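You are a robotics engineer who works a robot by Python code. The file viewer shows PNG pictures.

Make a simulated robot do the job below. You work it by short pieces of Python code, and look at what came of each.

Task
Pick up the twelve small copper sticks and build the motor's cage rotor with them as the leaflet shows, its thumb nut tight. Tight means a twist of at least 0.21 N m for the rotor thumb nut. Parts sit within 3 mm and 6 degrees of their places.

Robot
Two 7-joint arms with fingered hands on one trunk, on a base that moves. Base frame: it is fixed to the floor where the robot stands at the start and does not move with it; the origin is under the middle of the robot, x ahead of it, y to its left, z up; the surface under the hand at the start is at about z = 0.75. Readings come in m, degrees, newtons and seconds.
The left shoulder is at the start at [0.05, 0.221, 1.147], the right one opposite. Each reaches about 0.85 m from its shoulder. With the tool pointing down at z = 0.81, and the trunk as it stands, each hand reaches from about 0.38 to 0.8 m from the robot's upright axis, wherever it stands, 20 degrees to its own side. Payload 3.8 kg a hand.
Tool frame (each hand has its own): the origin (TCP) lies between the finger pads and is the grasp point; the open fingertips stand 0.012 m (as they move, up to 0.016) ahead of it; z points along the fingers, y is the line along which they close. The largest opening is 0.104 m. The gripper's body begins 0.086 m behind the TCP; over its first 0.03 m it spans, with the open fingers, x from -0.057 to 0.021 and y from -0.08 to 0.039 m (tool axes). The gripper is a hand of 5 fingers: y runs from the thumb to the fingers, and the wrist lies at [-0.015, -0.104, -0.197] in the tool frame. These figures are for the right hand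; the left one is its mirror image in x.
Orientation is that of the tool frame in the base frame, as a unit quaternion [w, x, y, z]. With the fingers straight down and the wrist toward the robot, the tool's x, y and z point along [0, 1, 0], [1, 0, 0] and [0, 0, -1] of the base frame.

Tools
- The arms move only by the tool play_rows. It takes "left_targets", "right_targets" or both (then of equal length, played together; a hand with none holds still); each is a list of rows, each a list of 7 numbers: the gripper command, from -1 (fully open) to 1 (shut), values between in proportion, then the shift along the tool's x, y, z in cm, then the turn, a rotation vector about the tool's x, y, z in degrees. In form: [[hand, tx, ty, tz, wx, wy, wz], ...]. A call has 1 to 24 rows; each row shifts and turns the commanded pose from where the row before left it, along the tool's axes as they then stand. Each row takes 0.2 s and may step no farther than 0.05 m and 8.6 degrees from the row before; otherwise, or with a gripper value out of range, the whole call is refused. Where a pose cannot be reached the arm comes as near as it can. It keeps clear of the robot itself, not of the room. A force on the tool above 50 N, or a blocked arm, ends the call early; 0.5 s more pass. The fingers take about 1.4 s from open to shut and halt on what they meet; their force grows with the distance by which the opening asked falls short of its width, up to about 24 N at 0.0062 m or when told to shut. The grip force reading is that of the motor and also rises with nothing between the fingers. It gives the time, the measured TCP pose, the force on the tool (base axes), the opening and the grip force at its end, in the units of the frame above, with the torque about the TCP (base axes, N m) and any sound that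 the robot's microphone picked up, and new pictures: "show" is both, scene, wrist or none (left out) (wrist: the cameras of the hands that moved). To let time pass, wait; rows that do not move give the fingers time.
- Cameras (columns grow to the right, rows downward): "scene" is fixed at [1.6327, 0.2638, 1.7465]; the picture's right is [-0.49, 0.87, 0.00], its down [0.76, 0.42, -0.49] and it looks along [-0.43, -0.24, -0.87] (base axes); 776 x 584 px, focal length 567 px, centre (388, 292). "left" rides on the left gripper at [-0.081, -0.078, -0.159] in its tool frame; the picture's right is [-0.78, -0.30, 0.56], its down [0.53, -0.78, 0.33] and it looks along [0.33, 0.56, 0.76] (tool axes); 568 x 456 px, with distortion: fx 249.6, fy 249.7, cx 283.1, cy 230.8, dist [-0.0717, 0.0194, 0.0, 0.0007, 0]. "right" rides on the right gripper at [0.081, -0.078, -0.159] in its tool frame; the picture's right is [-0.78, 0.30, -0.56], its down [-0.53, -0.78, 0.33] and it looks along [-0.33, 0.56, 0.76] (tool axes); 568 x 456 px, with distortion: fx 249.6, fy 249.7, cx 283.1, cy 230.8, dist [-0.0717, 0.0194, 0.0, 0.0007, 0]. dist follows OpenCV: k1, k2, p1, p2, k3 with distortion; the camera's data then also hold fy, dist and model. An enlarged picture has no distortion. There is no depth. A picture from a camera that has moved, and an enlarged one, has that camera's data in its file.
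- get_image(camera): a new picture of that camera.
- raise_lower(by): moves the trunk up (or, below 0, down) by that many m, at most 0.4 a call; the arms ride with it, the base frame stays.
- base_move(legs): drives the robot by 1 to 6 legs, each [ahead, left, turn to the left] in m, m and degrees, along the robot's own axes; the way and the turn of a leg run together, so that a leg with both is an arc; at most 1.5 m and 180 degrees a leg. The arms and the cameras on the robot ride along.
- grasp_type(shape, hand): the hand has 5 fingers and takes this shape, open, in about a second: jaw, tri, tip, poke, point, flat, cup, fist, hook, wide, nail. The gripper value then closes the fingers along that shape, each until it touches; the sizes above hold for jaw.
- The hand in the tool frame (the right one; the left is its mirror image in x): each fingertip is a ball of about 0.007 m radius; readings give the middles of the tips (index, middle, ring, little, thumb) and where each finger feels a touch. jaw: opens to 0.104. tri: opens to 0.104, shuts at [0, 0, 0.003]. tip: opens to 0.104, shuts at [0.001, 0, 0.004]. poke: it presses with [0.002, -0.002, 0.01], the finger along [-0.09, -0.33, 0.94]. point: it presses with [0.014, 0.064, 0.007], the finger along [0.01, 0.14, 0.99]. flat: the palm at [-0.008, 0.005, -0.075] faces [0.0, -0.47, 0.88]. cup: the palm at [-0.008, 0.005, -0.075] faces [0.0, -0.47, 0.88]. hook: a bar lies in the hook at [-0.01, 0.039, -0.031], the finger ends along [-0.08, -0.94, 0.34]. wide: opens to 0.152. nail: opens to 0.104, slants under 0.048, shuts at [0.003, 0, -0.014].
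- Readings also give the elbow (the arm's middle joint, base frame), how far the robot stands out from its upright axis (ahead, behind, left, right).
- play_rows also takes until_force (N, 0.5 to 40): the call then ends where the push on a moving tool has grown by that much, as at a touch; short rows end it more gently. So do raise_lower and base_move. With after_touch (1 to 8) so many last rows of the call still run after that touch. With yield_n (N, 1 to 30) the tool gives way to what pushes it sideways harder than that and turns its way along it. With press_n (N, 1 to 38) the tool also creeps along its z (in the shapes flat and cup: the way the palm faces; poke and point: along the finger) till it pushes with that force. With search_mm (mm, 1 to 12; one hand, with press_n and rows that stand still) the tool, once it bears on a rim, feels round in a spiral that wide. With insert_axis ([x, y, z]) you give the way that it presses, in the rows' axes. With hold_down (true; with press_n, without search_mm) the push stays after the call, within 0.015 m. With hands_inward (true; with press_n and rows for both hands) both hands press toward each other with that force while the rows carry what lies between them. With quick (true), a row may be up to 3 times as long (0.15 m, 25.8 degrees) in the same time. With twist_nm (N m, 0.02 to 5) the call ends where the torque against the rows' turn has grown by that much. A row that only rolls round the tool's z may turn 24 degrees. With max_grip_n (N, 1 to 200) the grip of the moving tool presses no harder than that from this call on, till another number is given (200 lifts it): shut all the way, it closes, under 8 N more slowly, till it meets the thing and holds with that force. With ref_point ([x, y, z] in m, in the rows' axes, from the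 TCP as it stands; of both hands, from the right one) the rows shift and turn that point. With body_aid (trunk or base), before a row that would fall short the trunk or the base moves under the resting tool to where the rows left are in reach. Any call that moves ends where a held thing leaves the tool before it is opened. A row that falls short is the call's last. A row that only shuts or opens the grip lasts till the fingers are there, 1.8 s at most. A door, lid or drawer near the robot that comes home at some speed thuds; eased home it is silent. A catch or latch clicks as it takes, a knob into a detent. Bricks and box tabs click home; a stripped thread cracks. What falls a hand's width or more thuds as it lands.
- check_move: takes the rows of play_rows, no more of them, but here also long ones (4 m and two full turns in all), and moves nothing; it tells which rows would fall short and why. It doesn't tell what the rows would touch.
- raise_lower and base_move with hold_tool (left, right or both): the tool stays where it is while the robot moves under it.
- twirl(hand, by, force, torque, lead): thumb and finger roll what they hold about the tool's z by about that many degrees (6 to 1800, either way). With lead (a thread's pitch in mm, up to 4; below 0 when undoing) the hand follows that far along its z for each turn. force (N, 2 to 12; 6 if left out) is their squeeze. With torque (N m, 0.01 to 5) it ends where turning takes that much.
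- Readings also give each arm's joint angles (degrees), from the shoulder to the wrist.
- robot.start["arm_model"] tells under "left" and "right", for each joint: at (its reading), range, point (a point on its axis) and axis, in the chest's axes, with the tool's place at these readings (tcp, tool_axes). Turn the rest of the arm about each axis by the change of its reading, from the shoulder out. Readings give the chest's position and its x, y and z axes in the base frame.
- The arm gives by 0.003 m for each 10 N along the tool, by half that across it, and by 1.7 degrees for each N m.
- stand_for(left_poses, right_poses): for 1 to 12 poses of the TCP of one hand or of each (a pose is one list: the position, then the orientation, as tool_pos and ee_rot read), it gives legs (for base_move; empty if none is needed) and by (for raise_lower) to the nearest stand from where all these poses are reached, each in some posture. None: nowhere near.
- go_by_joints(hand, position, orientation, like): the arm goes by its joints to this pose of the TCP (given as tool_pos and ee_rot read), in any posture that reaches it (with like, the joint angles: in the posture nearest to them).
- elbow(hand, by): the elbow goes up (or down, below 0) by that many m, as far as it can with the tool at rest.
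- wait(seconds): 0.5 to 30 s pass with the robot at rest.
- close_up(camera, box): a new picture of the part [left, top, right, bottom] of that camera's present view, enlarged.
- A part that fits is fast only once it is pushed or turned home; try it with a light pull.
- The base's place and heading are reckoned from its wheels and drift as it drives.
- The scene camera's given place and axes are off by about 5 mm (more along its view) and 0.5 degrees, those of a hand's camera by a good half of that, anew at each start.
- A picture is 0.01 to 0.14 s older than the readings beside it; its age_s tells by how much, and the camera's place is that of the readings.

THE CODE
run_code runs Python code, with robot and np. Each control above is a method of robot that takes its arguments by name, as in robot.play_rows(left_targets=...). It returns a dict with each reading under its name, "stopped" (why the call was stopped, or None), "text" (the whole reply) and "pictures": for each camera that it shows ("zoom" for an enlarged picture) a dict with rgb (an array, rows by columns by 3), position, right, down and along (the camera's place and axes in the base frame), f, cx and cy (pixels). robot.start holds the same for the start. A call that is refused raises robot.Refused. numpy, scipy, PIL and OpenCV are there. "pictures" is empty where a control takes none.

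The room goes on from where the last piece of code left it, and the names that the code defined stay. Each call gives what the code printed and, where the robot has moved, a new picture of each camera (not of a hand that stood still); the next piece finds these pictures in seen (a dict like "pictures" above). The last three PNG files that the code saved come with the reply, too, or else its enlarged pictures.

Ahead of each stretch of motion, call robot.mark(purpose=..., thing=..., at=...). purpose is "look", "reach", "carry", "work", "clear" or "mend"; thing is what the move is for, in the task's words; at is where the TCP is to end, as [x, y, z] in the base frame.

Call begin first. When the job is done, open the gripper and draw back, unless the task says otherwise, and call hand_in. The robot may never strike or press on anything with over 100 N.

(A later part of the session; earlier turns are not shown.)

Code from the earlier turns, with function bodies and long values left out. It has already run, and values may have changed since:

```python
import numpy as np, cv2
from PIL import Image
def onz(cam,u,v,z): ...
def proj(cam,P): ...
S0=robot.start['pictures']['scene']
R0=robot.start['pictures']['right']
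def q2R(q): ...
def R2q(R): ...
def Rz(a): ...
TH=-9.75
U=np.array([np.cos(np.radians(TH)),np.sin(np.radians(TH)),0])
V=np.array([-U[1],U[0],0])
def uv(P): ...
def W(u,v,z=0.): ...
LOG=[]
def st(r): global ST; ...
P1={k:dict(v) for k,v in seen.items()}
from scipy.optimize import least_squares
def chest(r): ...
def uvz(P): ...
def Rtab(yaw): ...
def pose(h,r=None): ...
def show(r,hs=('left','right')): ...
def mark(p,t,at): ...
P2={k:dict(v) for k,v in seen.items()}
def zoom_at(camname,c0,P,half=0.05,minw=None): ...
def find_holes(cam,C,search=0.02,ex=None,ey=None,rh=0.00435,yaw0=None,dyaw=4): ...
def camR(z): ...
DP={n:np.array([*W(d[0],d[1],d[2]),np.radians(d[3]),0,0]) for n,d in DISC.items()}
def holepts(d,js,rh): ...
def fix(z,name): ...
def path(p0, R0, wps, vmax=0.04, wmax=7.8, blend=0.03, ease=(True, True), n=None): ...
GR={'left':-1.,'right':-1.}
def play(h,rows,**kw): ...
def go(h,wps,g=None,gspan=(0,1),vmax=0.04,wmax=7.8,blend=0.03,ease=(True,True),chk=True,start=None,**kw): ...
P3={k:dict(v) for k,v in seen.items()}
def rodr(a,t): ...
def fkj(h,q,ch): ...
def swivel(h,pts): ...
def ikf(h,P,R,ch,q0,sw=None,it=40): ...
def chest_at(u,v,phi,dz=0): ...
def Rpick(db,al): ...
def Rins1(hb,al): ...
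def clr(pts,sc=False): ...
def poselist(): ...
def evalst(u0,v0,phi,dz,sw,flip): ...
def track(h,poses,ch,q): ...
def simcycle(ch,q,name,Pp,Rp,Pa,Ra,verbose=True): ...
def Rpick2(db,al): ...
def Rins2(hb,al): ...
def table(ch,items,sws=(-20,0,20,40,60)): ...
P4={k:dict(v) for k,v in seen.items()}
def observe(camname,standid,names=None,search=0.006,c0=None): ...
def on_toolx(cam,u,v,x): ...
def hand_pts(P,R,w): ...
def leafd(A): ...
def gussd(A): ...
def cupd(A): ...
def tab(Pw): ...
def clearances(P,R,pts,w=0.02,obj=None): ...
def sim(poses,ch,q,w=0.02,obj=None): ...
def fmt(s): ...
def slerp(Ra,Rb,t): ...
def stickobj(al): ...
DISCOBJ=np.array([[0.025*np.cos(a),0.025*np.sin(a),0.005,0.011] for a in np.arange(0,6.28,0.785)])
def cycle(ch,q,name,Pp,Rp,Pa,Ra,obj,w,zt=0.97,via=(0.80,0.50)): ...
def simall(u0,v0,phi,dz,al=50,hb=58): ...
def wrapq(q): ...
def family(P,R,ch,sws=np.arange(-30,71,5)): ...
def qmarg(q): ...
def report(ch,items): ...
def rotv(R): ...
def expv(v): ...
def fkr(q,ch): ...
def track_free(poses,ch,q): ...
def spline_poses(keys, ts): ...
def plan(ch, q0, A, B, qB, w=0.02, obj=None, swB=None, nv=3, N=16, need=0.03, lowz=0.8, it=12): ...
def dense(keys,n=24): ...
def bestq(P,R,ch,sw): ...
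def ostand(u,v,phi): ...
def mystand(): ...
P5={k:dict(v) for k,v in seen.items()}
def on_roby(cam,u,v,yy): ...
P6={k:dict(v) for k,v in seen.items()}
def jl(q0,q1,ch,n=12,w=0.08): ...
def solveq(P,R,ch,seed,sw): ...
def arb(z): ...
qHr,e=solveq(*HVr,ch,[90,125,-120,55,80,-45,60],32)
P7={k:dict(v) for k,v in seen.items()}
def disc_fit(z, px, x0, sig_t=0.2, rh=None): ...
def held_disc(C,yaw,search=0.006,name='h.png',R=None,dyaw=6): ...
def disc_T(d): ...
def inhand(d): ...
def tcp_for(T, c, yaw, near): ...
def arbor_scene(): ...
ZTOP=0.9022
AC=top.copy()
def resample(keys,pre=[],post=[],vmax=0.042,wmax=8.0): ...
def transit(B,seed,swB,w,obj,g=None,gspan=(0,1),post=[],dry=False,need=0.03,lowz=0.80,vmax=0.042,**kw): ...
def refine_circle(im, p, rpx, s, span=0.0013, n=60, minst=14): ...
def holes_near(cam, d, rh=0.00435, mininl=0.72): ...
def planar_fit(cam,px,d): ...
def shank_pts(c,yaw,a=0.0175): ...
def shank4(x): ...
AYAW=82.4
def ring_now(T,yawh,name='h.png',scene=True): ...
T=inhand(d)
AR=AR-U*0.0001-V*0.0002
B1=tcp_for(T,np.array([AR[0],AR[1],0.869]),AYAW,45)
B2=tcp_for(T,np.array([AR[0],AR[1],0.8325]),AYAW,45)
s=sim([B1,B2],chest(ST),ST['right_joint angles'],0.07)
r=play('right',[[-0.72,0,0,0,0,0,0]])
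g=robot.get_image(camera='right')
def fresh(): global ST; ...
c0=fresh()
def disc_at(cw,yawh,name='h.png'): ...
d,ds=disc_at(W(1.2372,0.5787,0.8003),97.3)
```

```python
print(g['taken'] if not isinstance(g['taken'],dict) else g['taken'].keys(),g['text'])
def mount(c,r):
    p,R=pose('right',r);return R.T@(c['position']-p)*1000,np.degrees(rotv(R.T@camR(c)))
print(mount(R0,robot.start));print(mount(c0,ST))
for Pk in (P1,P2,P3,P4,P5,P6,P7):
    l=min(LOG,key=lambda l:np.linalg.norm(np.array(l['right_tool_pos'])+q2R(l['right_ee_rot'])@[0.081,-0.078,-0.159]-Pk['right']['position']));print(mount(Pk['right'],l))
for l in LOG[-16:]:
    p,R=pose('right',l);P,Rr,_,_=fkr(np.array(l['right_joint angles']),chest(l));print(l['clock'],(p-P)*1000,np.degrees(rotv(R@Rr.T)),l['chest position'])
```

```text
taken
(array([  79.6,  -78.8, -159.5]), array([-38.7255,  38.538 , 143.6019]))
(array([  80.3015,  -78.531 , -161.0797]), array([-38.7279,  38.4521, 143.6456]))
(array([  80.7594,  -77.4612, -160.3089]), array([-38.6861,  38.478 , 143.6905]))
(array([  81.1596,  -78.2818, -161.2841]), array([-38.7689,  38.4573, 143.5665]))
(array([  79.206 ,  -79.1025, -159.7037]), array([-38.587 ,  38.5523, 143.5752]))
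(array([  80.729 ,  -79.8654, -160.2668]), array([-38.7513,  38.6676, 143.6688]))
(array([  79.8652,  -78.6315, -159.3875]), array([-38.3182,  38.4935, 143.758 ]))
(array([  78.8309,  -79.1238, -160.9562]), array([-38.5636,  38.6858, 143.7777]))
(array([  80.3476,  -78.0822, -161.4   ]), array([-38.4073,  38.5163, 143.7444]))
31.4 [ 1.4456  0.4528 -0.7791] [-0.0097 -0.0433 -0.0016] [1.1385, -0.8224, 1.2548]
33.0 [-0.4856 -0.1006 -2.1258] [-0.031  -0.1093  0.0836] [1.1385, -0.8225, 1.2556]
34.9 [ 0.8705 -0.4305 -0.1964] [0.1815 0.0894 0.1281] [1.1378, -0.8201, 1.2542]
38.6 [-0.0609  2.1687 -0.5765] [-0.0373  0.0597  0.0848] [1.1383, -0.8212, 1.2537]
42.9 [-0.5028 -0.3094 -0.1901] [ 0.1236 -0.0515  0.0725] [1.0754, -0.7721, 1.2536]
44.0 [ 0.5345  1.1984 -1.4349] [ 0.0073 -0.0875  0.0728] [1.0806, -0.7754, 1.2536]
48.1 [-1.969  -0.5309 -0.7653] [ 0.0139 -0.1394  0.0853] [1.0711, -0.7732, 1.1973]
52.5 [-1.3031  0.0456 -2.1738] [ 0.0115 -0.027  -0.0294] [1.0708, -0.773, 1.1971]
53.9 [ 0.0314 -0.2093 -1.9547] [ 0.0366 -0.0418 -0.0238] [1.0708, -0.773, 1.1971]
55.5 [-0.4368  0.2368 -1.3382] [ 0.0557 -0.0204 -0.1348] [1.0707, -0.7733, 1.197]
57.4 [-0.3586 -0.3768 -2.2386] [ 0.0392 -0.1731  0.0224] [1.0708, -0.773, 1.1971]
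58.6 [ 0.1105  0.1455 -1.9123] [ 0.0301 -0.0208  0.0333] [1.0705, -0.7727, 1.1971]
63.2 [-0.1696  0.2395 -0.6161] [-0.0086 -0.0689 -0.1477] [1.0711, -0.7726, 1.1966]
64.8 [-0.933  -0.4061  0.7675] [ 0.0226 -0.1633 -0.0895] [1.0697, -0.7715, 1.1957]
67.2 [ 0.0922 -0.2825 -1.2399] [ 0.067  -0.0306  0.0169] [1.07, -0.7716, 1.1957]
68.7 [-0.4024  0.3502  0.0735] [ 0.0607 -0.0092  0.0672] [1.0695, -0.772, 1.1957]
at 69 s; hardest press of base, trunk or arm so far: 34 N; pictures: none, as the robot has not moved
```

```python
PM=np.array([0.0802,-0.0785,-0.1603]);RM=expv(np.radians([-38.61,38.54,143.68]))
def fresh():
    global ST,CAMR
    c=robot.get_image(camera='right')['pictures']['right'];CAMR=c
    R=camR(c)@RM.T;ST=dict(ST);ST['right_tool_pos']=np.array(c['position'])-R@PM;ST['right_ee_rot']=R2q(R)
    return c
def play(h,rows,**kw):
    r=None
    for i in range(0,len(rows),24):
        r=st(robot.play_rows(**{h+'_targets':rows[i:i+24]},**kw))
        if r['stopped']: break
    GR[h]=rows[-1][0];fresh();return ST
def transit(B,seed,swB,w,obj,g=None,gspan=(0,1),pre=[],post=[],dry=False,need=0.03,lowz=0.80,vmax=0.044,wmax=8.2,**kw):
    ch=chest(ST);q0=np.array(ST['right_joint angles']);A=pose('right');qA=q0;A1=A
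    if pre:
        ps,_=path(*A,pre,0.02,5,0.005);qA=track_free(ps,ch,q0)[-1][0];A1=pre[-1]
    qB,e=solveq(*B,ch,seed,swB)
    k=plan(ch,qA,A1,B,qB,w,obj,swB=swB,need=need,lowz=lowz)
    wps=resample(k,pre=pre,post=post);ps,_=path(*A,wps,vmax,wmax,0.015)
    s=sim(ps,ch,q0,w,obj);print('plan',len(ps),'rows',fmt(s),np.round([tab(x[0])[0] for x in k],2).tolist())
    ok=s['err']<0.002 and s['marg'].min()>3 and s['fore']>0.02 and s['leaf']>0.018 and s['cup']>0.018
    if dry or not ok: print('not run');return None
    n=len(wps);gs=gspan
    return go('right',wps,g=g,gspan=gs,vmax=vmax,wmax=wmax,blend=0.015,**kw)
fresh();p,R=pose('right');print(uvz(p))
STACK=[ds]
Pg=DP['gA'][:3]*[1,1,0]+[0,0,0.778];Rp=Rtab(140.7)
mark('reach','first grey disc',Pg)
r=transit((Pg+[0,0,0.05],Rp),[60,60,-80,55,75,-30,30],15,0.09,None,g=-0.78,pre=[(np.array([p[0],p[1],0.935]),R)],post=[(Pg+[0,0,0.012],Rp)],lowz=0.81)
if r:
    show(r,['right']);print((pose('right')[0]-Pg)*1000)
    d,_=None,None
    z=fix(zoom_at('right',fix(CAMR,'right'),DP['gA'][:3],0.048),'right');f=find_holes(z,DP['gA'][:3],0.006,yaw0=13)
    d,e=disc_fit(z,{j:h[1] for j,h in f['holes'].items()},DP['gA'],0.002);print(len(f['holes']),(d[:3]-DP['gA'][:3])*1000,np.degrees(d[3]))
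    Image.fromarray(z['rgb']).save('h.png')
```

```text
[1.2367 0.5775 0.8341]
plan 24 rows q[ 66  70 -89  49  92 -27  14] sw  21 err0.000 marg 11(j2) dq  8 fore0.045 leaf0.057 cup-0.011 [[1.19, 0.6, 0.94], [1.01, 0.67, 0.95], [0.81, 0.68, 0.97], [0.6, 0.59, 0.91], [0.46, 0.51, 0.83]]
not run
at 69 s; hardest press of base, trunk or arm so far: 34 N; pictures: none, as the robot has not moved
```

```python
def plan(ch,q0,A,B,qB,w=0.02,obj=None,swB=None,nv=3,N=20,need=0.03,lowz=0.80,it=25):
    K0=[]
    for t in np.arange(1,nv+1)/(nv+1):
        P,R,_,_=fkr((1-t)*np.array(q0)+t*np.array(qB),ch);P=P.copy();a=tab(P)[0]
        if a[0]>0.72: P[2]=max(P[2],0.94)
        vm=np.interp(a[0],[0.5,0.8,1.0,1.2],[0.49,0.50,0.58,0.63])
        if a[1]>vm: P-=V*(a[1]-vm)
        K0.append((P,R))
    ts=np.arange(1,N+1)/N
    def keys(x): return [A]+[(P+x[6*i:6*i+3]*0.05,expv(x[6*i+3:6*i+6]*0.15)@R) for i,(P,R) in enumerate(K0)]+[B]
    def res(x):
        ps=spline_poses(keys(x),ts);o=track_free(ps,ch,q0);e=[];pp=A;qq=np.array(q0);vs=[]
        for k,((P,R),(q,er,pts)) in enumerate(zip(ps,o)):
            c=clearances(P,R,pts,w,obj);m=qmarg(q);m[3]=min(144-q[3],q[3]-22);a=tab(P)[0]
            lz=lowz if a[0]<1.05 else max(lowz,np.interp(a[0],[1.05,1.11],[lowz,0.912]))
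            e+=[np.maximum(9-m,0)*0.5,[er*300,max(need+0.005-c['fore'],0)*300,max(need-c['leaf'],0)*300,max(need+0.005-c['cup'],0)*300,max(lz-c['low'],0)*150 if k<N-1 else 0]]
            v=np.concatenate([(P-pp[0])/0.045,np.degrees(rotv(R@pp[1].T))/9,(q-qq)/20]);vs.append(v);pp=(P,R);qq=q
        vs=np.array(vs);e+=[vs.ravel()*0.55,np.diff(vs,axis=0).ravel()*1.2]
        if swB is not None: e.append([(swivel('right',o[-1][2])-swB)*0.1])
        return np.concatenate(e)
    s=least_squares(res,np.zeros(6*nv),jac='2-point',max_nfev=it,x_scale=1.0,ftol=3e-3)
    return keys(s.x)
def look_disc(n):
    z=fix(zoom_at('right',fix(CAMR,'right'),DP[n][:3],0.048),'right');f=find_holes(z,DP[n][:3],0.006,yaw0=round(np.degrees(DP[n][3])))
    d,e=disc_fit(z,{j:h[1] for j,h in f['holes'].items()},DP[n],0.002);print(len(f['holes']),'disc off its map place',(d[:3]-DP[n][:3])*1000,np.degrees(d[3]))
    Image.fromarray(z['rgb']).save('h.png');return d
r=transit((Pg+[0,0,0.05],Rp),[60,60,-80,55,75,-30,30],15,0.09,None,g=-0.78,pre=[(np.array([p[0],p[1],0.935]),R)],post=[(Pg+[0,0,0.014],Rp)],lowz=0.81)
if r:
    show(r,['right']);print((pose('right')[0]-Pg)*1000);d=look_disc('gA')
```

```text
plan 22 rows q[ 65  71 -88  49  91 -27  14] sw  20 err0.000 marg  9(j2) dq 10 fore0.045 leaf0.047 cup0.033 [[1.19, 0.6, 0.94], [1.01, 0.58, 0.93], [0.82, 0.52, 0.92], [0.63, 0.5, 0.88], [0.46, 0.51, 0.83]]
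t 73.6 stopped None ["right joints allow a turn about the tool's z of: [0.0, 0.0]", 'hardest press of base, trunk or arm so far: 34 N', 'stops so far: 2']
  right uvz [0.4995 0.5117 0.792 ] F [-0.6, 1.1, -0.3] T [-0.01, -0.03, -0.01] open 0.0918 gf 0.0 q [64.8, 70.5, -87.4, 48.8, 91.2, -27.0, 13.5] el [0.8252 0.271  1.1312]
[ 0.8185  1.1766 14.0491]
12 disc off its map place [0.0512 0.3538 0.0562] 13.063428221884413
at 74 s; hardest press of base, trunk or arm so far: 34 N; pictures: scene, right, h.png
```

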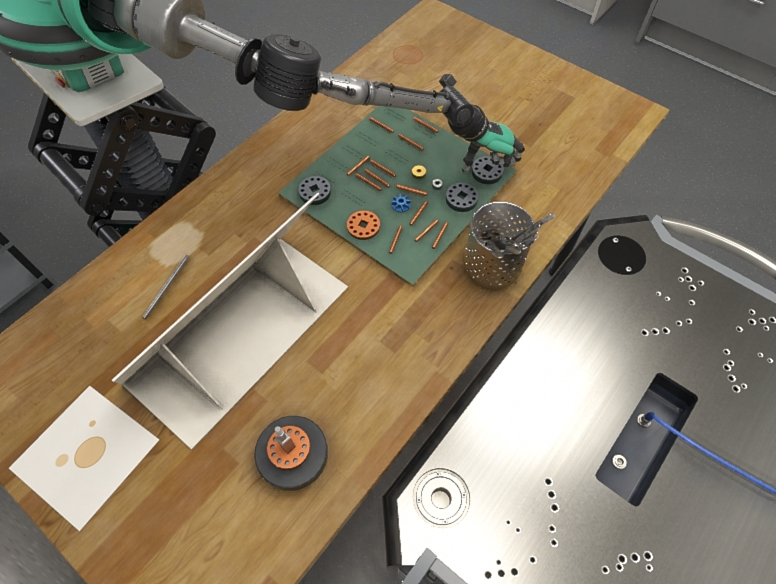

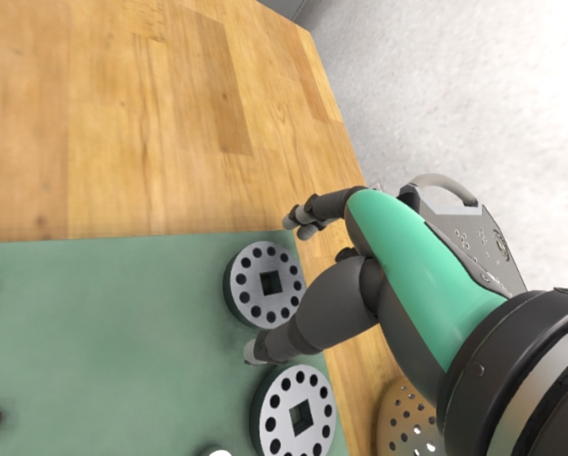

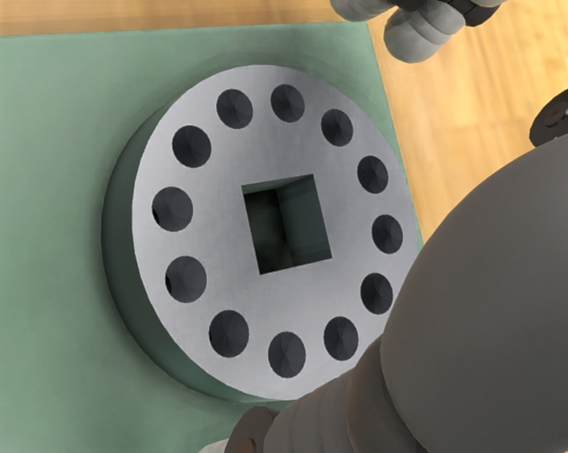

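```python
def scene_disc(ztop,yawh=97.5,name=None):
    d0=np.array([AC[0],AC[1],ztop,np.radians(yawh),0,0]);zs=fix(zoom_at('scene',fix(S0,'scene'),d0[:3],0.05),'scene')
    for it in range(2):
        px,v=holes_near(zs,d0);d0,e=planar_fit(zs,px,d0)
    js=list(px);Q=np.array([px[j] for j in js])
    f=least_squares(lambda x:(proj(zs,holepts(np.array([*x,0,0]),js,0.0265))-Q).ravel(),d0[:4],x_scale=0.001)
    print('scene disc',len(px),'e %.2f'%e,'yaw %.2f'%((np.degrees(d0[3])-15)%90),'from axis',(uv(d0[:3])-uv(AC))*1000,'free z %.4f'%f.x[2])
    if name: Image.fromarray(np.hstack([zs['rgb'],cv2.resize(v,(584,584))])).save(name)
    return d0
STACK=[scene_disc(0.8003,name='s.png')]
def grab_disc(d,zg,Rp,force):
    Pg=np.array([d[0],d[1],zg])-Rp@np.array([0,0.0005,0])
    r=go('right',[(Pg,Rp)],vmax=0.008)
    r=play('right',[[1,0,0,0,0,0,0]],max_grip_n=force);show(r,['right'])
    z=fix(zoom_at('right',fix(CAMR,'right'),d[:3],0.048),'right');f=find_holes(z,d[:3],0.005,yaw0=round(np.degrees(d[3])))
    d=np.array([*f['c'],np.radians(f['yaw']),0,0])
    for it in range(2):
        px,v=holes_near(z,d);d,e=disc_fit(z,px,d)
    T=inhand(d);print(len(px),e,'in tool',T[0]*1000,np.degrees(d[3:]));return T
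T=grab_disc(d,0.7775,Rp,18)
def carry_disc(T,th,near=45,lift=0.03):
    mark('carry',THING,arb(0.834))
    p,R=pose('right')
    B=tcp_for(T,np.array([AR[0],AR[1],ZTOP+0.014+th]),AYAW,near);B2=tcp_for(T,np.array([AR[0],AR[1],ZTOP+0.005+th]),AYAW,near)
    return transit(B,qHr,33,0.07,DISCOBJ,pre=[(p+[0,0,lift],R)],post=[B2],lowz=0.80)
THING='first grey disc';AYAW=82.6
r=carry_disc(T,0.016)
if r:
    show(r,['right']);d,ds,z=ring_now(T,7)
```

```text
scene disc 11 e 0.29 yaw 82.56 from axis [0.0006 0.1155] free z 0.8044
t 76.2 stopped None ["right joints allow a turn about the tool's z of: [0.0, 0.0]", 'hardest press of base, trunk or arm so far: 34 N', 'stops so far: 2']
  right uvz [0.4989 0.5093 0.7781] F [-0.4, 1.0, 0.2] T [-0.01, -0.01, -0.02] open 0.0633 gf 17.7 q [63.0, 68.6, -87.0, 46.4, 92.7, -25.6, 12.2] el [0.8186 0.2702 1.122 ]
    right_mean force [-0.29, 0.5, -0.13]
    right_touch [[0.0081, 0.0336, 0.0042], [-0.007, 0.0344, 0.0044], None, None, [0.0004, -0.0339, 0.0035]]
9 0.00420204404401509 in tool [ 0.5013  0.1823 -1.6602] [13.1435 -0.0691 -0.1157]
plan 20 rows q[  82  135 -115   55   86  -43   57] sw  35 err0.000 marg  9(j2) dq  9 fore0.103 leaf0.057 cup0.033 [[0.46, 0.51, 0.81], [0.63, 0.51, 0.87], [0.82, 0.52, 0.93], [1.01, 0.58, 0.93], [1.19, 0.6, 0.93]]
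t 80.9 stopped None ["right joints allow a turn about the tool's z of: [40.0, -50.0]", 'hardest press of base, trunk or arm so far: 34 N', 'stops so far: 2']
  right uvz [1.2381 0.5804 0.9182] F [0.4, -0.2, -3.5] T [0.01, -0.01, 0.0] open 0.06 gf 18.2 q [82.5, 135.2, -115.5, 54.0, 86.7, -43.0, 56.8] el [1.109  0.1912 1.2236]
    right_touch [[0.0081, 0.0343, 0.0037], [-0.0074, 0.0342, 0.0041], None, None, [-0.0001, -0.0357, 0.0019]]
wrist 10 e 0.004 [1.2379 0.5809 0.9194] yaw 82.78 tilt [0.3529 0.9747] from axis [0.4877 1.0396] in tool [ 0.4492  0.1791 -1.2471]
scene 4 e 0.21 yaw 82.68 from axis [0.4132 1.7703]
at 81 s; hardest press of base, trunk or arm so far: 34 N; pictures: scene, right, s.png, h.png
```

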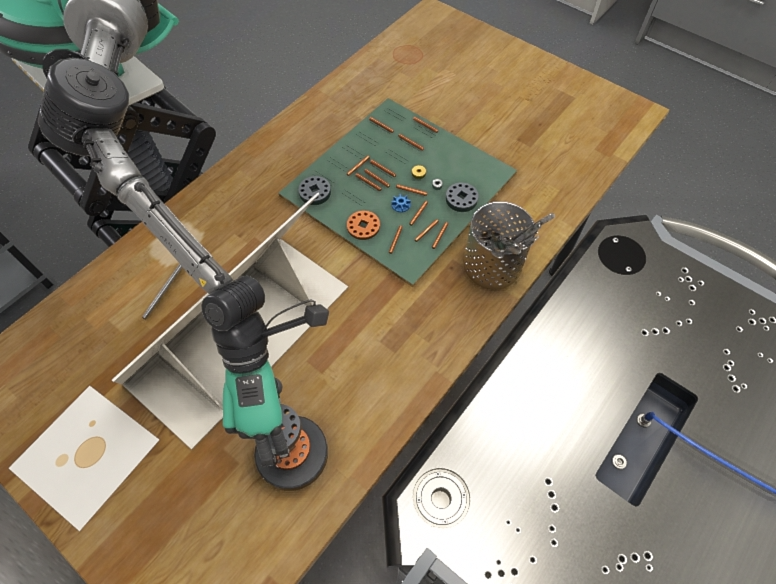

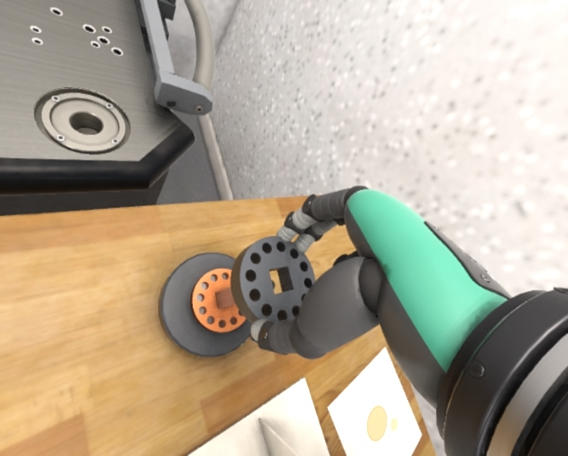

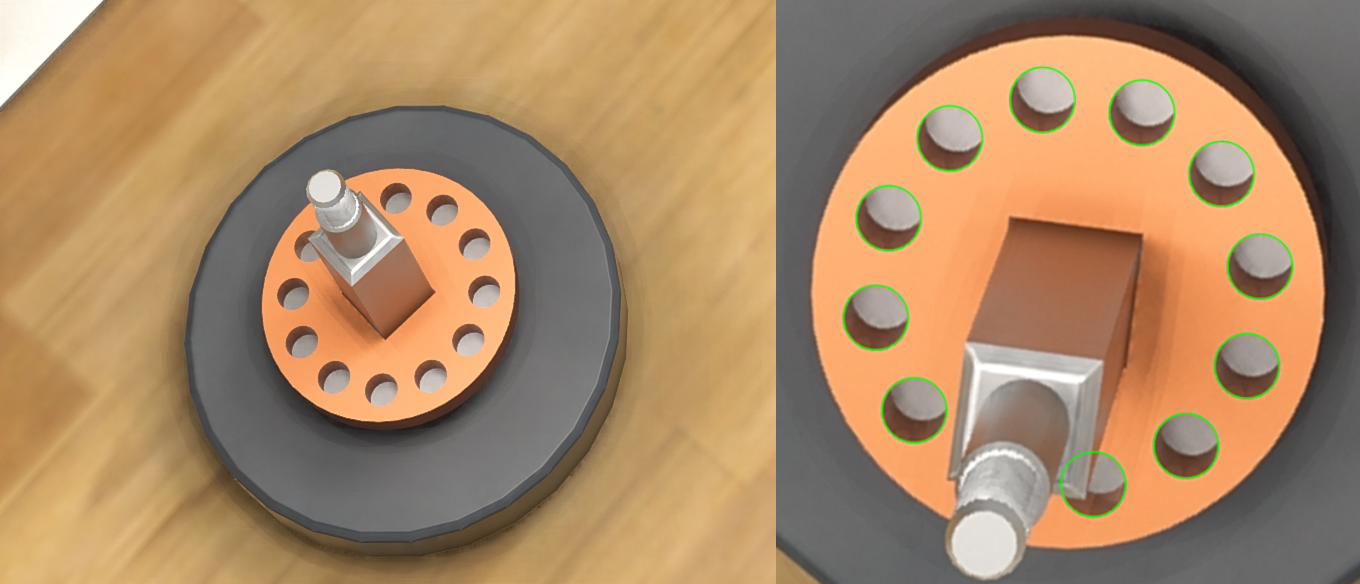

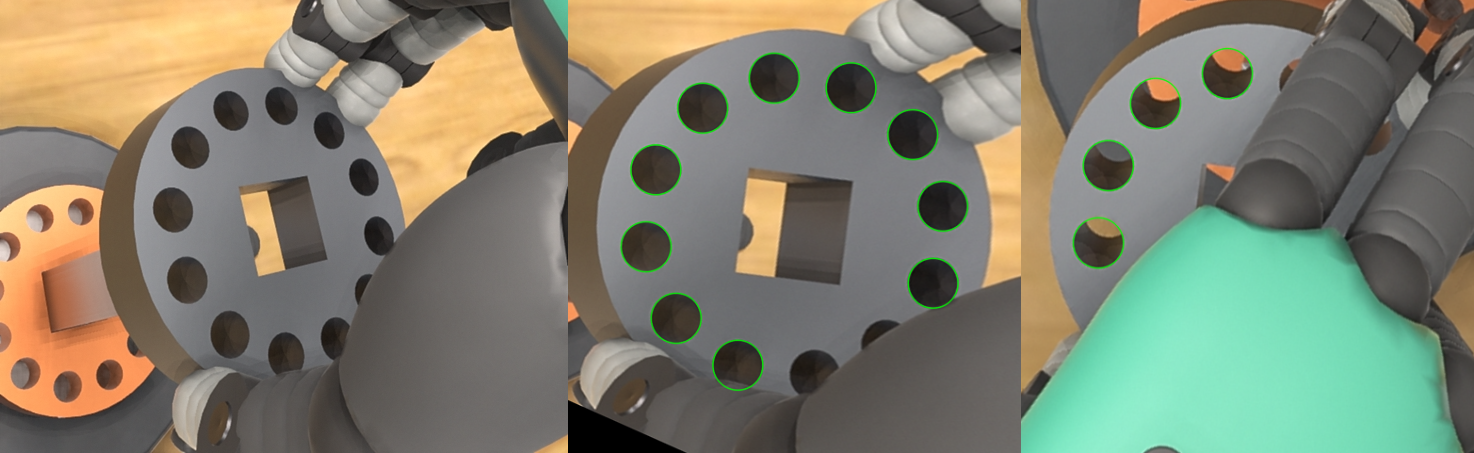

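```python
ZTOP=0.905
s0=scene_disc if False else None
top,cs=arbor_scene();ringc=onz(fix(S0,'scene'),*proj(fix(S0,'scene'),STACK[0][:3])[0],0.803);print(uvz(top),uvz(np.mean(cs,0)),uvz(ringc))
AC=(top+np.mean(cs,0)+ringc)/3
def lower_disc(d,ztop_end,zsq=0.8800,yaw=None):
    T=inhand(d);yaw=AYAW if yaw is None else yaw
    Bs=[tcp_for(T,np.array([AR[0],AR[1],zz]),yaw,45) for zz in (d[2]-0.008,zsq)]
    r=go('right',Bs,vmax=0.012,blend=0.003);d,ds,z=ring_now(T,7);return d,ds
d,ds=lower_disc(d,0.834)
```

```text
[1.2403 0.5782 0.905 ] [1.2401 0.5784 0.8573] [1.2402 0.5781 0.803 ]
wrist 10 e 0.003 [1.2371 0.5779 0.8795] yaw 82.38 tilt [0.0919 0.4544] from axis [-0.3122 -1.988 ] in tool [ 0.4417  0.2113 -1.1791]
scene 4 e 0.16 yaw 82.15 from axis [-0.1314 -1.7013]
at 82 s; hardest press of base, trunk or arm so far: 34 N; pictures: scene, right, h.png
```

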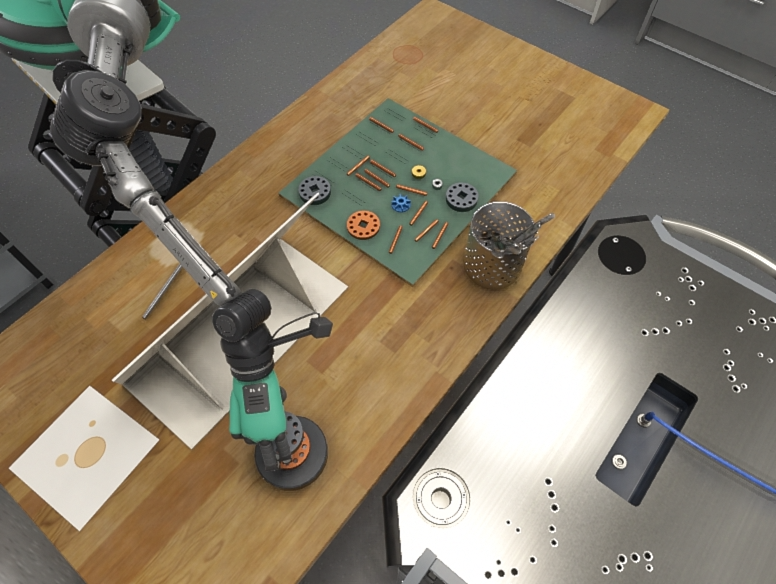

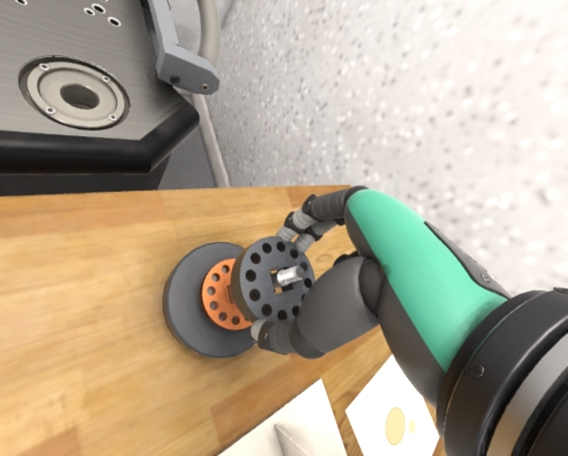

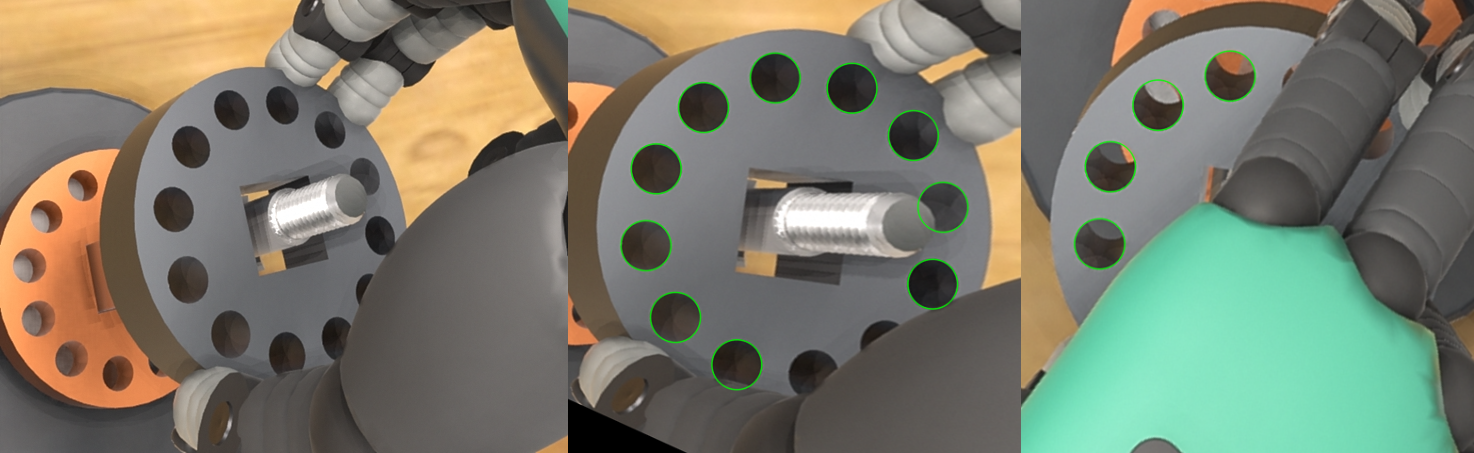

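```python
CMD=[pose('right')[0].copy(),pose('right')[1].copy()];ERR=[]
def play(h,rows,**kw):
    r=None
    for i in range(0,len(rows),24):
        r=st(robot.play_rows(**{h+'_targets':rows[i:i+24]},**kw))
        if r['stopped']: break
    GR[h]=rows[-1][0];fresh();p,R=pose('right')
    for w in rows:
        CMD[0]=CMD[0]+CMD[1]@np.array(w[1:4])/100;CMD[1]=CMD[1]@expv(np.radians(w[4:7]))
    if r['stopped'] or kw.get('press_n') or kw.get('yield_n'): CMD[0]=p.copy();CMD[1]=R.copy()
    e=p-CMD[0];ERR.append((r['clock'],np.array([e@U,e@V,e[2]])*1000,np.degrees(rotv(R@CMD[1].T)),bool(r['stopped'])));print('  track',ERR[-1][1],ERR[-1][2])
    return ST
T=inhand(d);AR=AR-V*0.0003
Bs=[tcp_for(T,np.array([AR[0],AR[1],zz]),AYAW,45) for zz in (0.8775,0.8345)]
r=go('right',Bs,vmax=0.005,blend=0.001,until_force=5);show(r,['right'])
d,ds,z=ring_now(T,7)
```

```text
track [ 1.0912  0.0018 -0.1669] [-0.0313 -0.2752  0.2139]
t 85.0 stopped None ["right joints allow a turn about the tool's z of: [30.0, -20.0]", 'hardest press of base, trunk or arm so far: 34 N', 'stops so far: 2']
  right uvz [1.2387 0.5791 0.8332] F [-0.2, -0.7, -2.8] T [0.01, 0.02, -0.04] open 0.0596 gf 18.5 q [96.6, 129.7, -130.3, 45.5, 81.6, -37.0, 60.5] el [1.0953 0.206  1.1709]
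    right_touch [[0.0074, 0.0335, 0.0046], [-0.0086, 0.0338, 0.0031], None, None, [-0.0001, -0.035, 0.0028]]
wrist 8 e 0.004 [1.2383 0.5789 0.8343] yaw 82.41 tilt [-0.3662 -0.4131] from axis [ 0.9458 -0.6074] in tool [ 0.1126 -0.3183 -1.1119]
scene 4 e 0.18 yaw 82.23 from axis [-0.3328 -0.6211]
at 85 s; hardest press of base, trunk or arm so far: 34 N; pictures: scene, right, h.png
```

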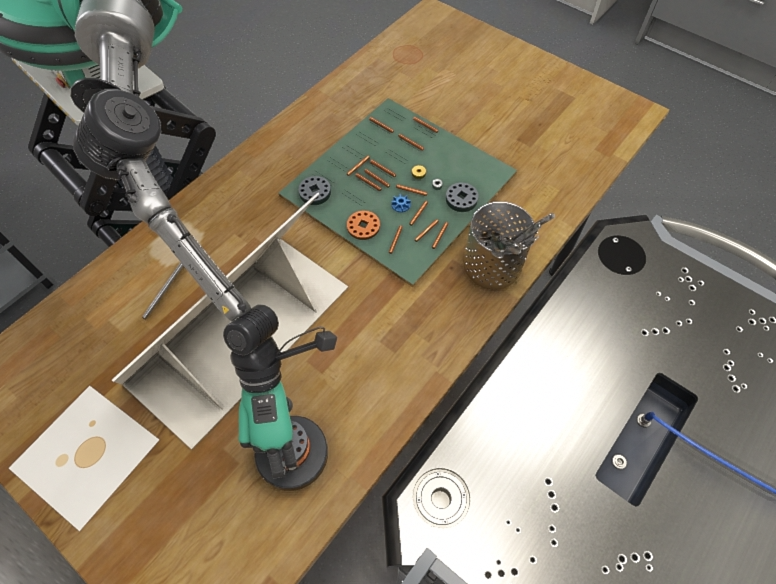

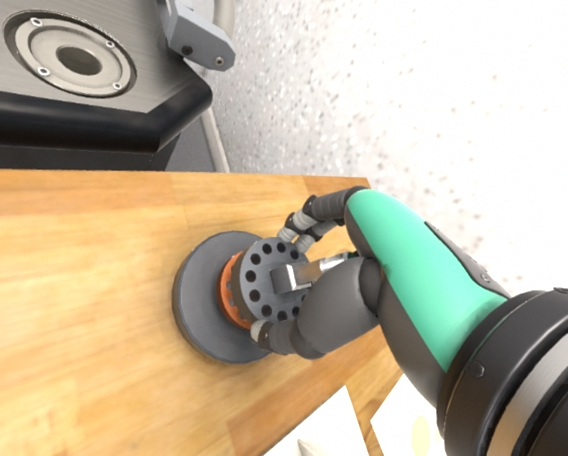

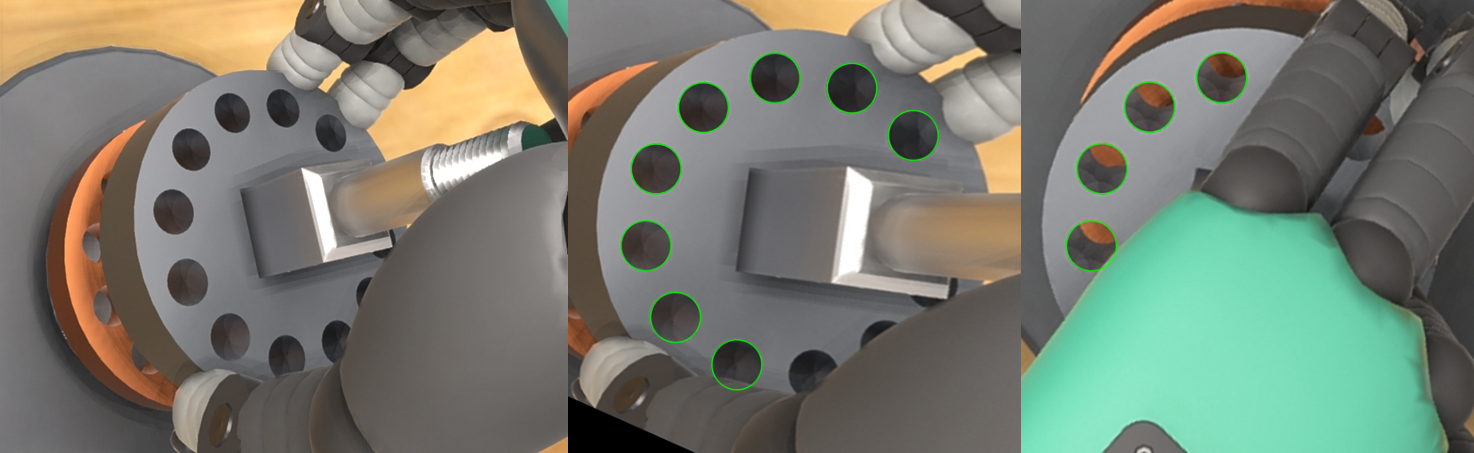

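```python
def to_disc(n,yaw,seed,sw,zg,thing,via_z=0.937):
    global THING,Pg,Rp
    p,R=pose('right');THING=thing
    Pg=DP[n][:3]*[1,1,0]+[0,0,zg];Rp=Rtab(yaw);mark('reach',thing,Pg)
    r=transit((Pg+[0,0,0.055],Rp),seed,sw,0.09,None,g=-0.78,pre=[(np.array([p[0],p[1],via_z]),R)],post=[(Pg+[0,0,0.018],Rp)],lowz=0.81)
    if r: show(r,['right']);return look_disc(n)
mark('clear','first grey disc',arb(0.937))
r=play('right',[[-0.72,0,0,0,0,0,0]]);show(r,['right'])
d,ds=disc_at(W(1.2378,0.5787,0.819),97.3,name='a.png')
if abs(d[2]-0.819)<0.003:
    d=to_disc('gB',140.7,[60,75,-90,75,70,-28,35],20,0.7775,'second grey disc')
    STACK.append(scene_disc(0.819,name='s.png'))
```

```text
track [-0.8229  0.0591  0.2629] [-0.13   -0.221   0.1397]
t 86.5 stopped None ["right joints allow a turn about the tool's z of: [30.0, -20.0]", 'hardest press of base, trunk or arm so far: 34 N', 'stops so far: 2']
  right uvz [1.2368 0.5791 0.8336] F [0.5, 0.3, -0.8] T [0.03, 0.01, 0.01] open 0.0893 gf 0.2 q [96.6, 129.7, -130.3, 45.4, 81.6, -37.1, 60.3] el [1.0953 0.206  1.1709]
    right_mean force [0.07, -0.4, -1.31]
scene 4 e 0.06 yaw 82.59 from axis [-0.0407 -0.1207]
plan 20 rows q[  81   89 -112   71   88  -19   21] sw  31 err0.000 marg 10(j2) dq  7 fore0.045 leaf0.030 cup0.036 [[1.19, 0.6, 0.94], [1.04, 0.58, 0.91], [0.88, 0.53, 0.88], [0.73, 0.5, 0.84], [0.56, 0.51, 0.83]]
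  track [-0.2168 -0.0386 -2.8758] [-0.0326 -0.386   0.179 ]
t 91.0 stopped None ["right joints allow a turn about the tool's z of: [0.0, 0.0]", 'hardest press of base, trunk or arm so far: 34 N', 'stops so far: 2']
  right uvz [0.5994 0.5084 0.7949] F [0.3, 0.2, -0.5] T [-0.03, 0.04, 0.02] open 0.0915 gf 0.1 q [76.9, 89.5, -108.0, 70.6, 88.8, -19.6, 20.4] el [0.9086 0.2861 1.1728]
12 disc off its map place [-0.903  -0.3342 -0.4079] 13.089057728497528
scene disc 11 e 0.10 yaw 82.59 from axis [-0.0179 -0.1364] free z 0.8204
at 91 s; hardest press of base, trunk or arm so far: 34 N; pictures: scene, right, a.png, h.png, s.png
```

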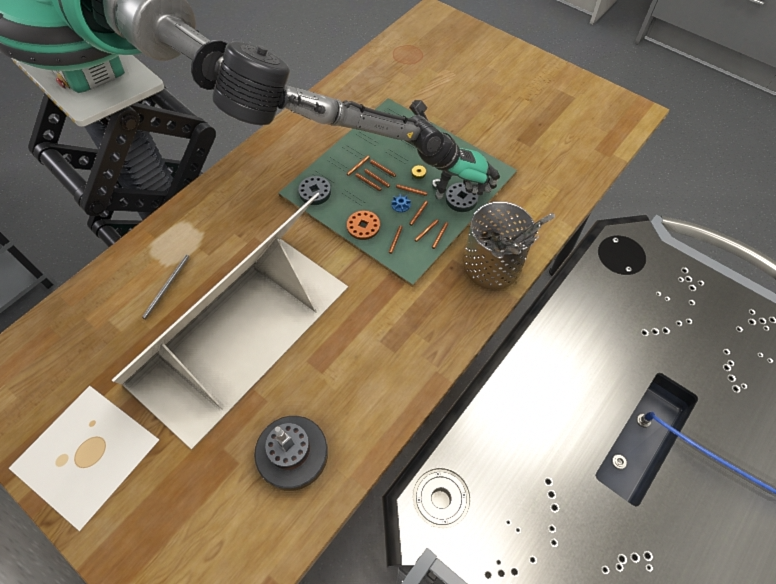

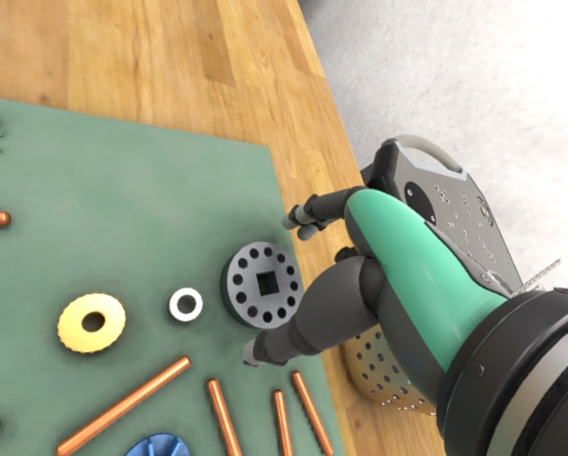

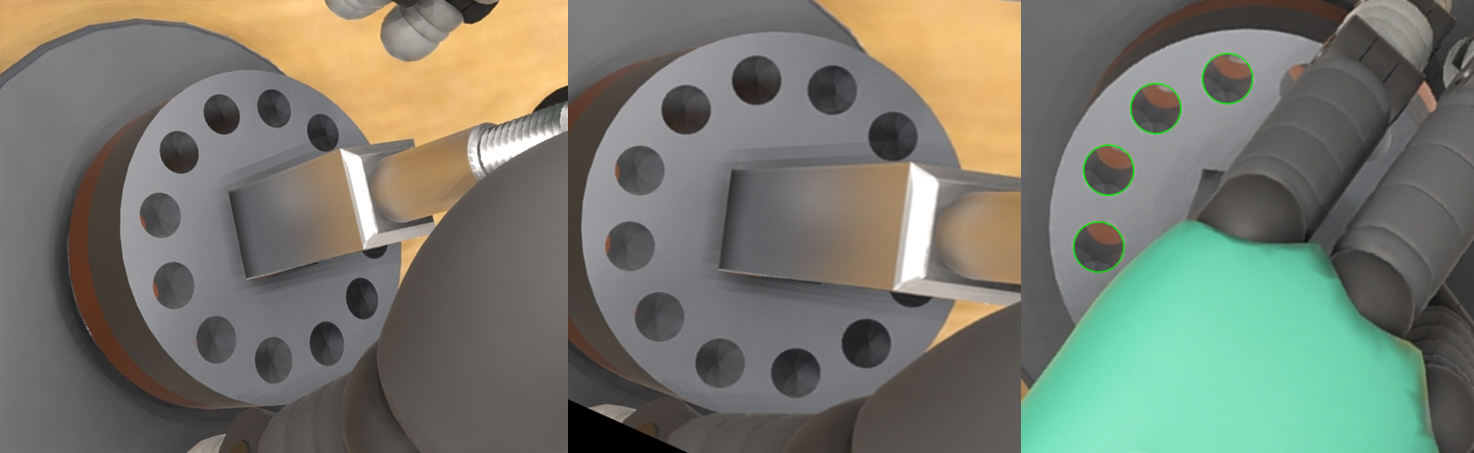

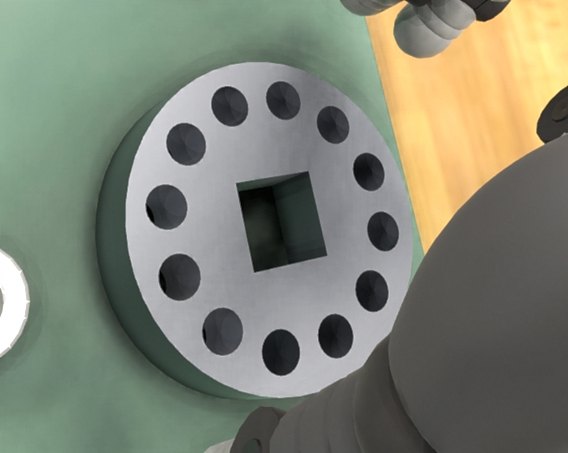

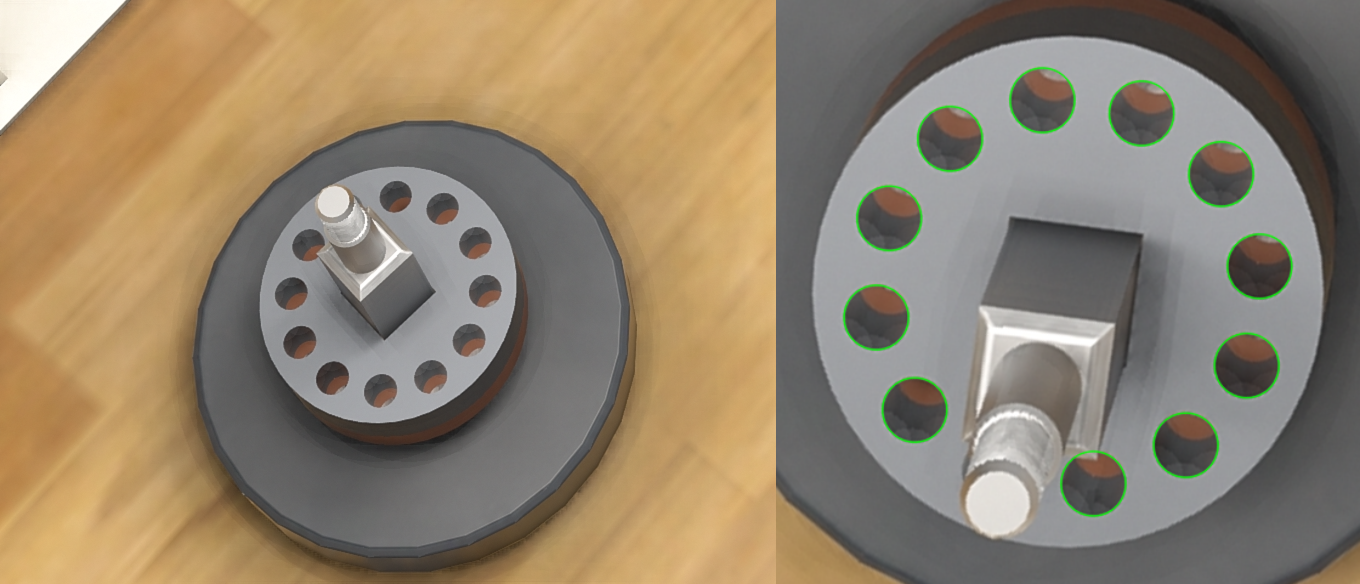

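```python
def holes_search(cam,d,steps=(0,0.0013,-0.0013,0.0026,-0.0026)):
    best=({},None,d)
    offs=sorted([(a,b) for a in steps for b in steps],key=lambda x:np.hypot(*x))
    for a,b in offs:
        d0=d.copy();d0[:3]+=U*a+V*b;px,v=holes_near(cam,d0)
        if len(px)>len(best[0]) or best[1] is None: best=(px,v,d0)
        if len(px)>=3: break
    return best
def ring_now(T,yawh=None,name='h.png'):
    fresh();p,R=pose('right');c=p+R@T[0];Rd=R@T[1]
    rv=rotv(Rd@Rz(np.degrees(np.arctan2(Rd[1,0],Rd[0,0]))).T);yw=np.radians(np.degrees(np.arctan2(Rd[1,0],Rd[0,0]))-TH+15)
    d=np.array([*c,yw,rv[0],rv[1]]);z=fix(zoom_at('right',fix(CAMR,'right'),c,0.048),'right')
    px,v1,d=holes_search(z,d);d,e=disc_fit(z,px,d);px,v1=holes_near(z,d);d,e=disc_fit(z,px,d)
    print('wrist',len(px),'e %.3f'%e,uvz(d[:3]),'yaw %.2f'%((np.degrees(d[3])-15)%90),'tilt',np.degrees(d[4:]),'from axis',(uv(d[:3])-uv(AR))*1000,'in tool',R.T@(d[:3]-p)*1000)
    d0=d.copy();d0[:2]+=AC[:2]-AR[:2];zs=fix(zoom_at('scene',fix(S0,'scene'),d0[:3],0.05),'scene')
    px,v2,d0=holes_search(zs,d0);ds=None
    if len(px)>=2:
        ds,e=planar_fit(zs,px,d0);px,v2=holes_near(zs,ds);ds,e=planar_fit(zs,px,ds);print('scene',len(px),'e %.2f'%e,'yaw %.2f'%((np.degrees(ds[3])-15)%90),'from axis',(uv(ds[:3])-uv(AC))*1000)
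    Image.fromarray(np.hstack([z['rgb'],cv2.resize(v1,(453,453)),cv2.resize(v2,(453,453))])).save(name);return d,ds,z
def disc_step(d,ds,zs,bias=(0,0),yaw=82.59):
    # poses that centre the held disc by the scene's measure and lower its top through the heights zs
    T=inhand(d);c=d[:3]+(AC-ds[:3])*[1,1,0]+U*bias[0]+V*bias[1];dy=yaw-(np.degrees(ds[3])-15)%90
    return [tcp_for(T,np.array([c[0],c[1],zz]),(np.degrees(d[3])-15)%90+dy,45) for zz in zs]
def carry_disc(T,th,near=45,lift=0.03):
    mark('carry',THING,arb(0.84))
    p,R=pose('right')
    B=tcp_for(T,np.array([AR[0],AR[1],ZTOP+0.02+th]),AYAW,near);B2=tcp_for(T,np.array([AR[0],AR[1],ZTOP+0.008+th]),AYAW,near)
    return transit(B,qHr,33,0.07,DISCOBJ,pre=[(p+[0,0,lift],R)],post=[B2],lowz=0.80)
T=grab_disc(d,0.7772,Rp,18)
r=carry_disc(T,0.016)
if r:
    show(r,['right']);d,ds,z=ring_now(T)
    r=go('right',disc_step(d,ds,(d[2]-0.008,0.8815),bias=(0,0.001)),vmax=0.012,blend=0.003);d,ds,z=ring_now(T)
```

```text
track [ 1.2737 -0.8753 -1.4329] [ 0.026  -0.5915  0.1253]
  track [ 2.4334 -1.2211 -1.6127] [-0.1313 -0.1427  0.1568]
t 93.7 stopped None ["right joints allow a turn about the tool's z of: [0.0, 0.0]", 'hardest press of base, trunk or arm so far: 34 N', 'stops so far: 2']
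  right uvz [0.6012 0.5049 0.7785] F [0.2, 0.4, -0.3] T [0.01, 0.03, 0.01] open 0.0629 gf 18.1 q [74.7, 87.6, -109.2, 69.0, 90.6, -16.4, 20.6] el [0.9012 0.2867 1.1674]
    right_mean force [0.04, -0.02, -0.06]
    right_touch [[0.0078, 0.0351, 0.0043], [-0.0084, 0.035, 0.0045], None, None, [0.0006, -0.0345, 0.0031]]
9 0.005844231502059534 in tool [-0.3692  0.9087 -1.6943] [13.1103  0.0605  0.0414]
plan 18 rows q[  82  136 -114   55   86  -44   57] sw  34 err0.000 marg  9(j2) dq  7 fore0.053 leaf0.031 cup0.035 [[0.56, 0.5, 0.81], [0.72, 0.51, 0.85], [0.88, 0.55, 0.89], [1.04, 0.59, 0.92], [1.19, 0.6, 0.94]]
  track [0.547  2.018  1.1888] [-0.0311 -0.149   0.0309]
t 97.8 stopped None ["right joints allow a turn about the tool's z of: [40.0, -50.0]", 'hardest press of base, trunk or arm so far: 34 N', 'stops so far: 2']
  right uvz [1.2352 0.5804 0.9284] F [0.2, 0.7, -2.6] T [-0.03, -0.01, 0.03] open 0.0605 gf 17.9 q [83.9, 137.4, -111.7, 56.2, 82.1, -45.5, 57.8] el [1.1188 0.1824 1.221 ]
    right_touch [[0.008, 0.0338, 0.004], [-0.0078, 0.0345, 0.0037], None, None, [0.0002, -0.034, 0.0029]]
wrist 10 e 0.004 [1.2362 0.5808 0.9295] yaw 82.68 tilt [0.7497 0.3499] from axis [-1.1739  1.2114] in tool [-0.4448  0.9637 -1.0397]
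scene 4 e 0.18 yaw 82.73 from axis [-1.2203  0.3993]
  track [1.8184 2.3852 0.4563] [ 0.0688 -0.3462  0.1006]
wrist 8 e 0.003 [1.2381 0.5819 0.8807] yaw 81.44 tilt [ 0.3139 -0.0974] from axis [0.7201 2.3935] in tool [ 0.0353  0.7827 -0.991 ]
scene 4 e 0.15 yaw 81.42 from axis [-0.4827  1.4204]
at 99 s; hardest press of base, trunk or arm so far: 34 N; pictures: scene, right, h.png
```

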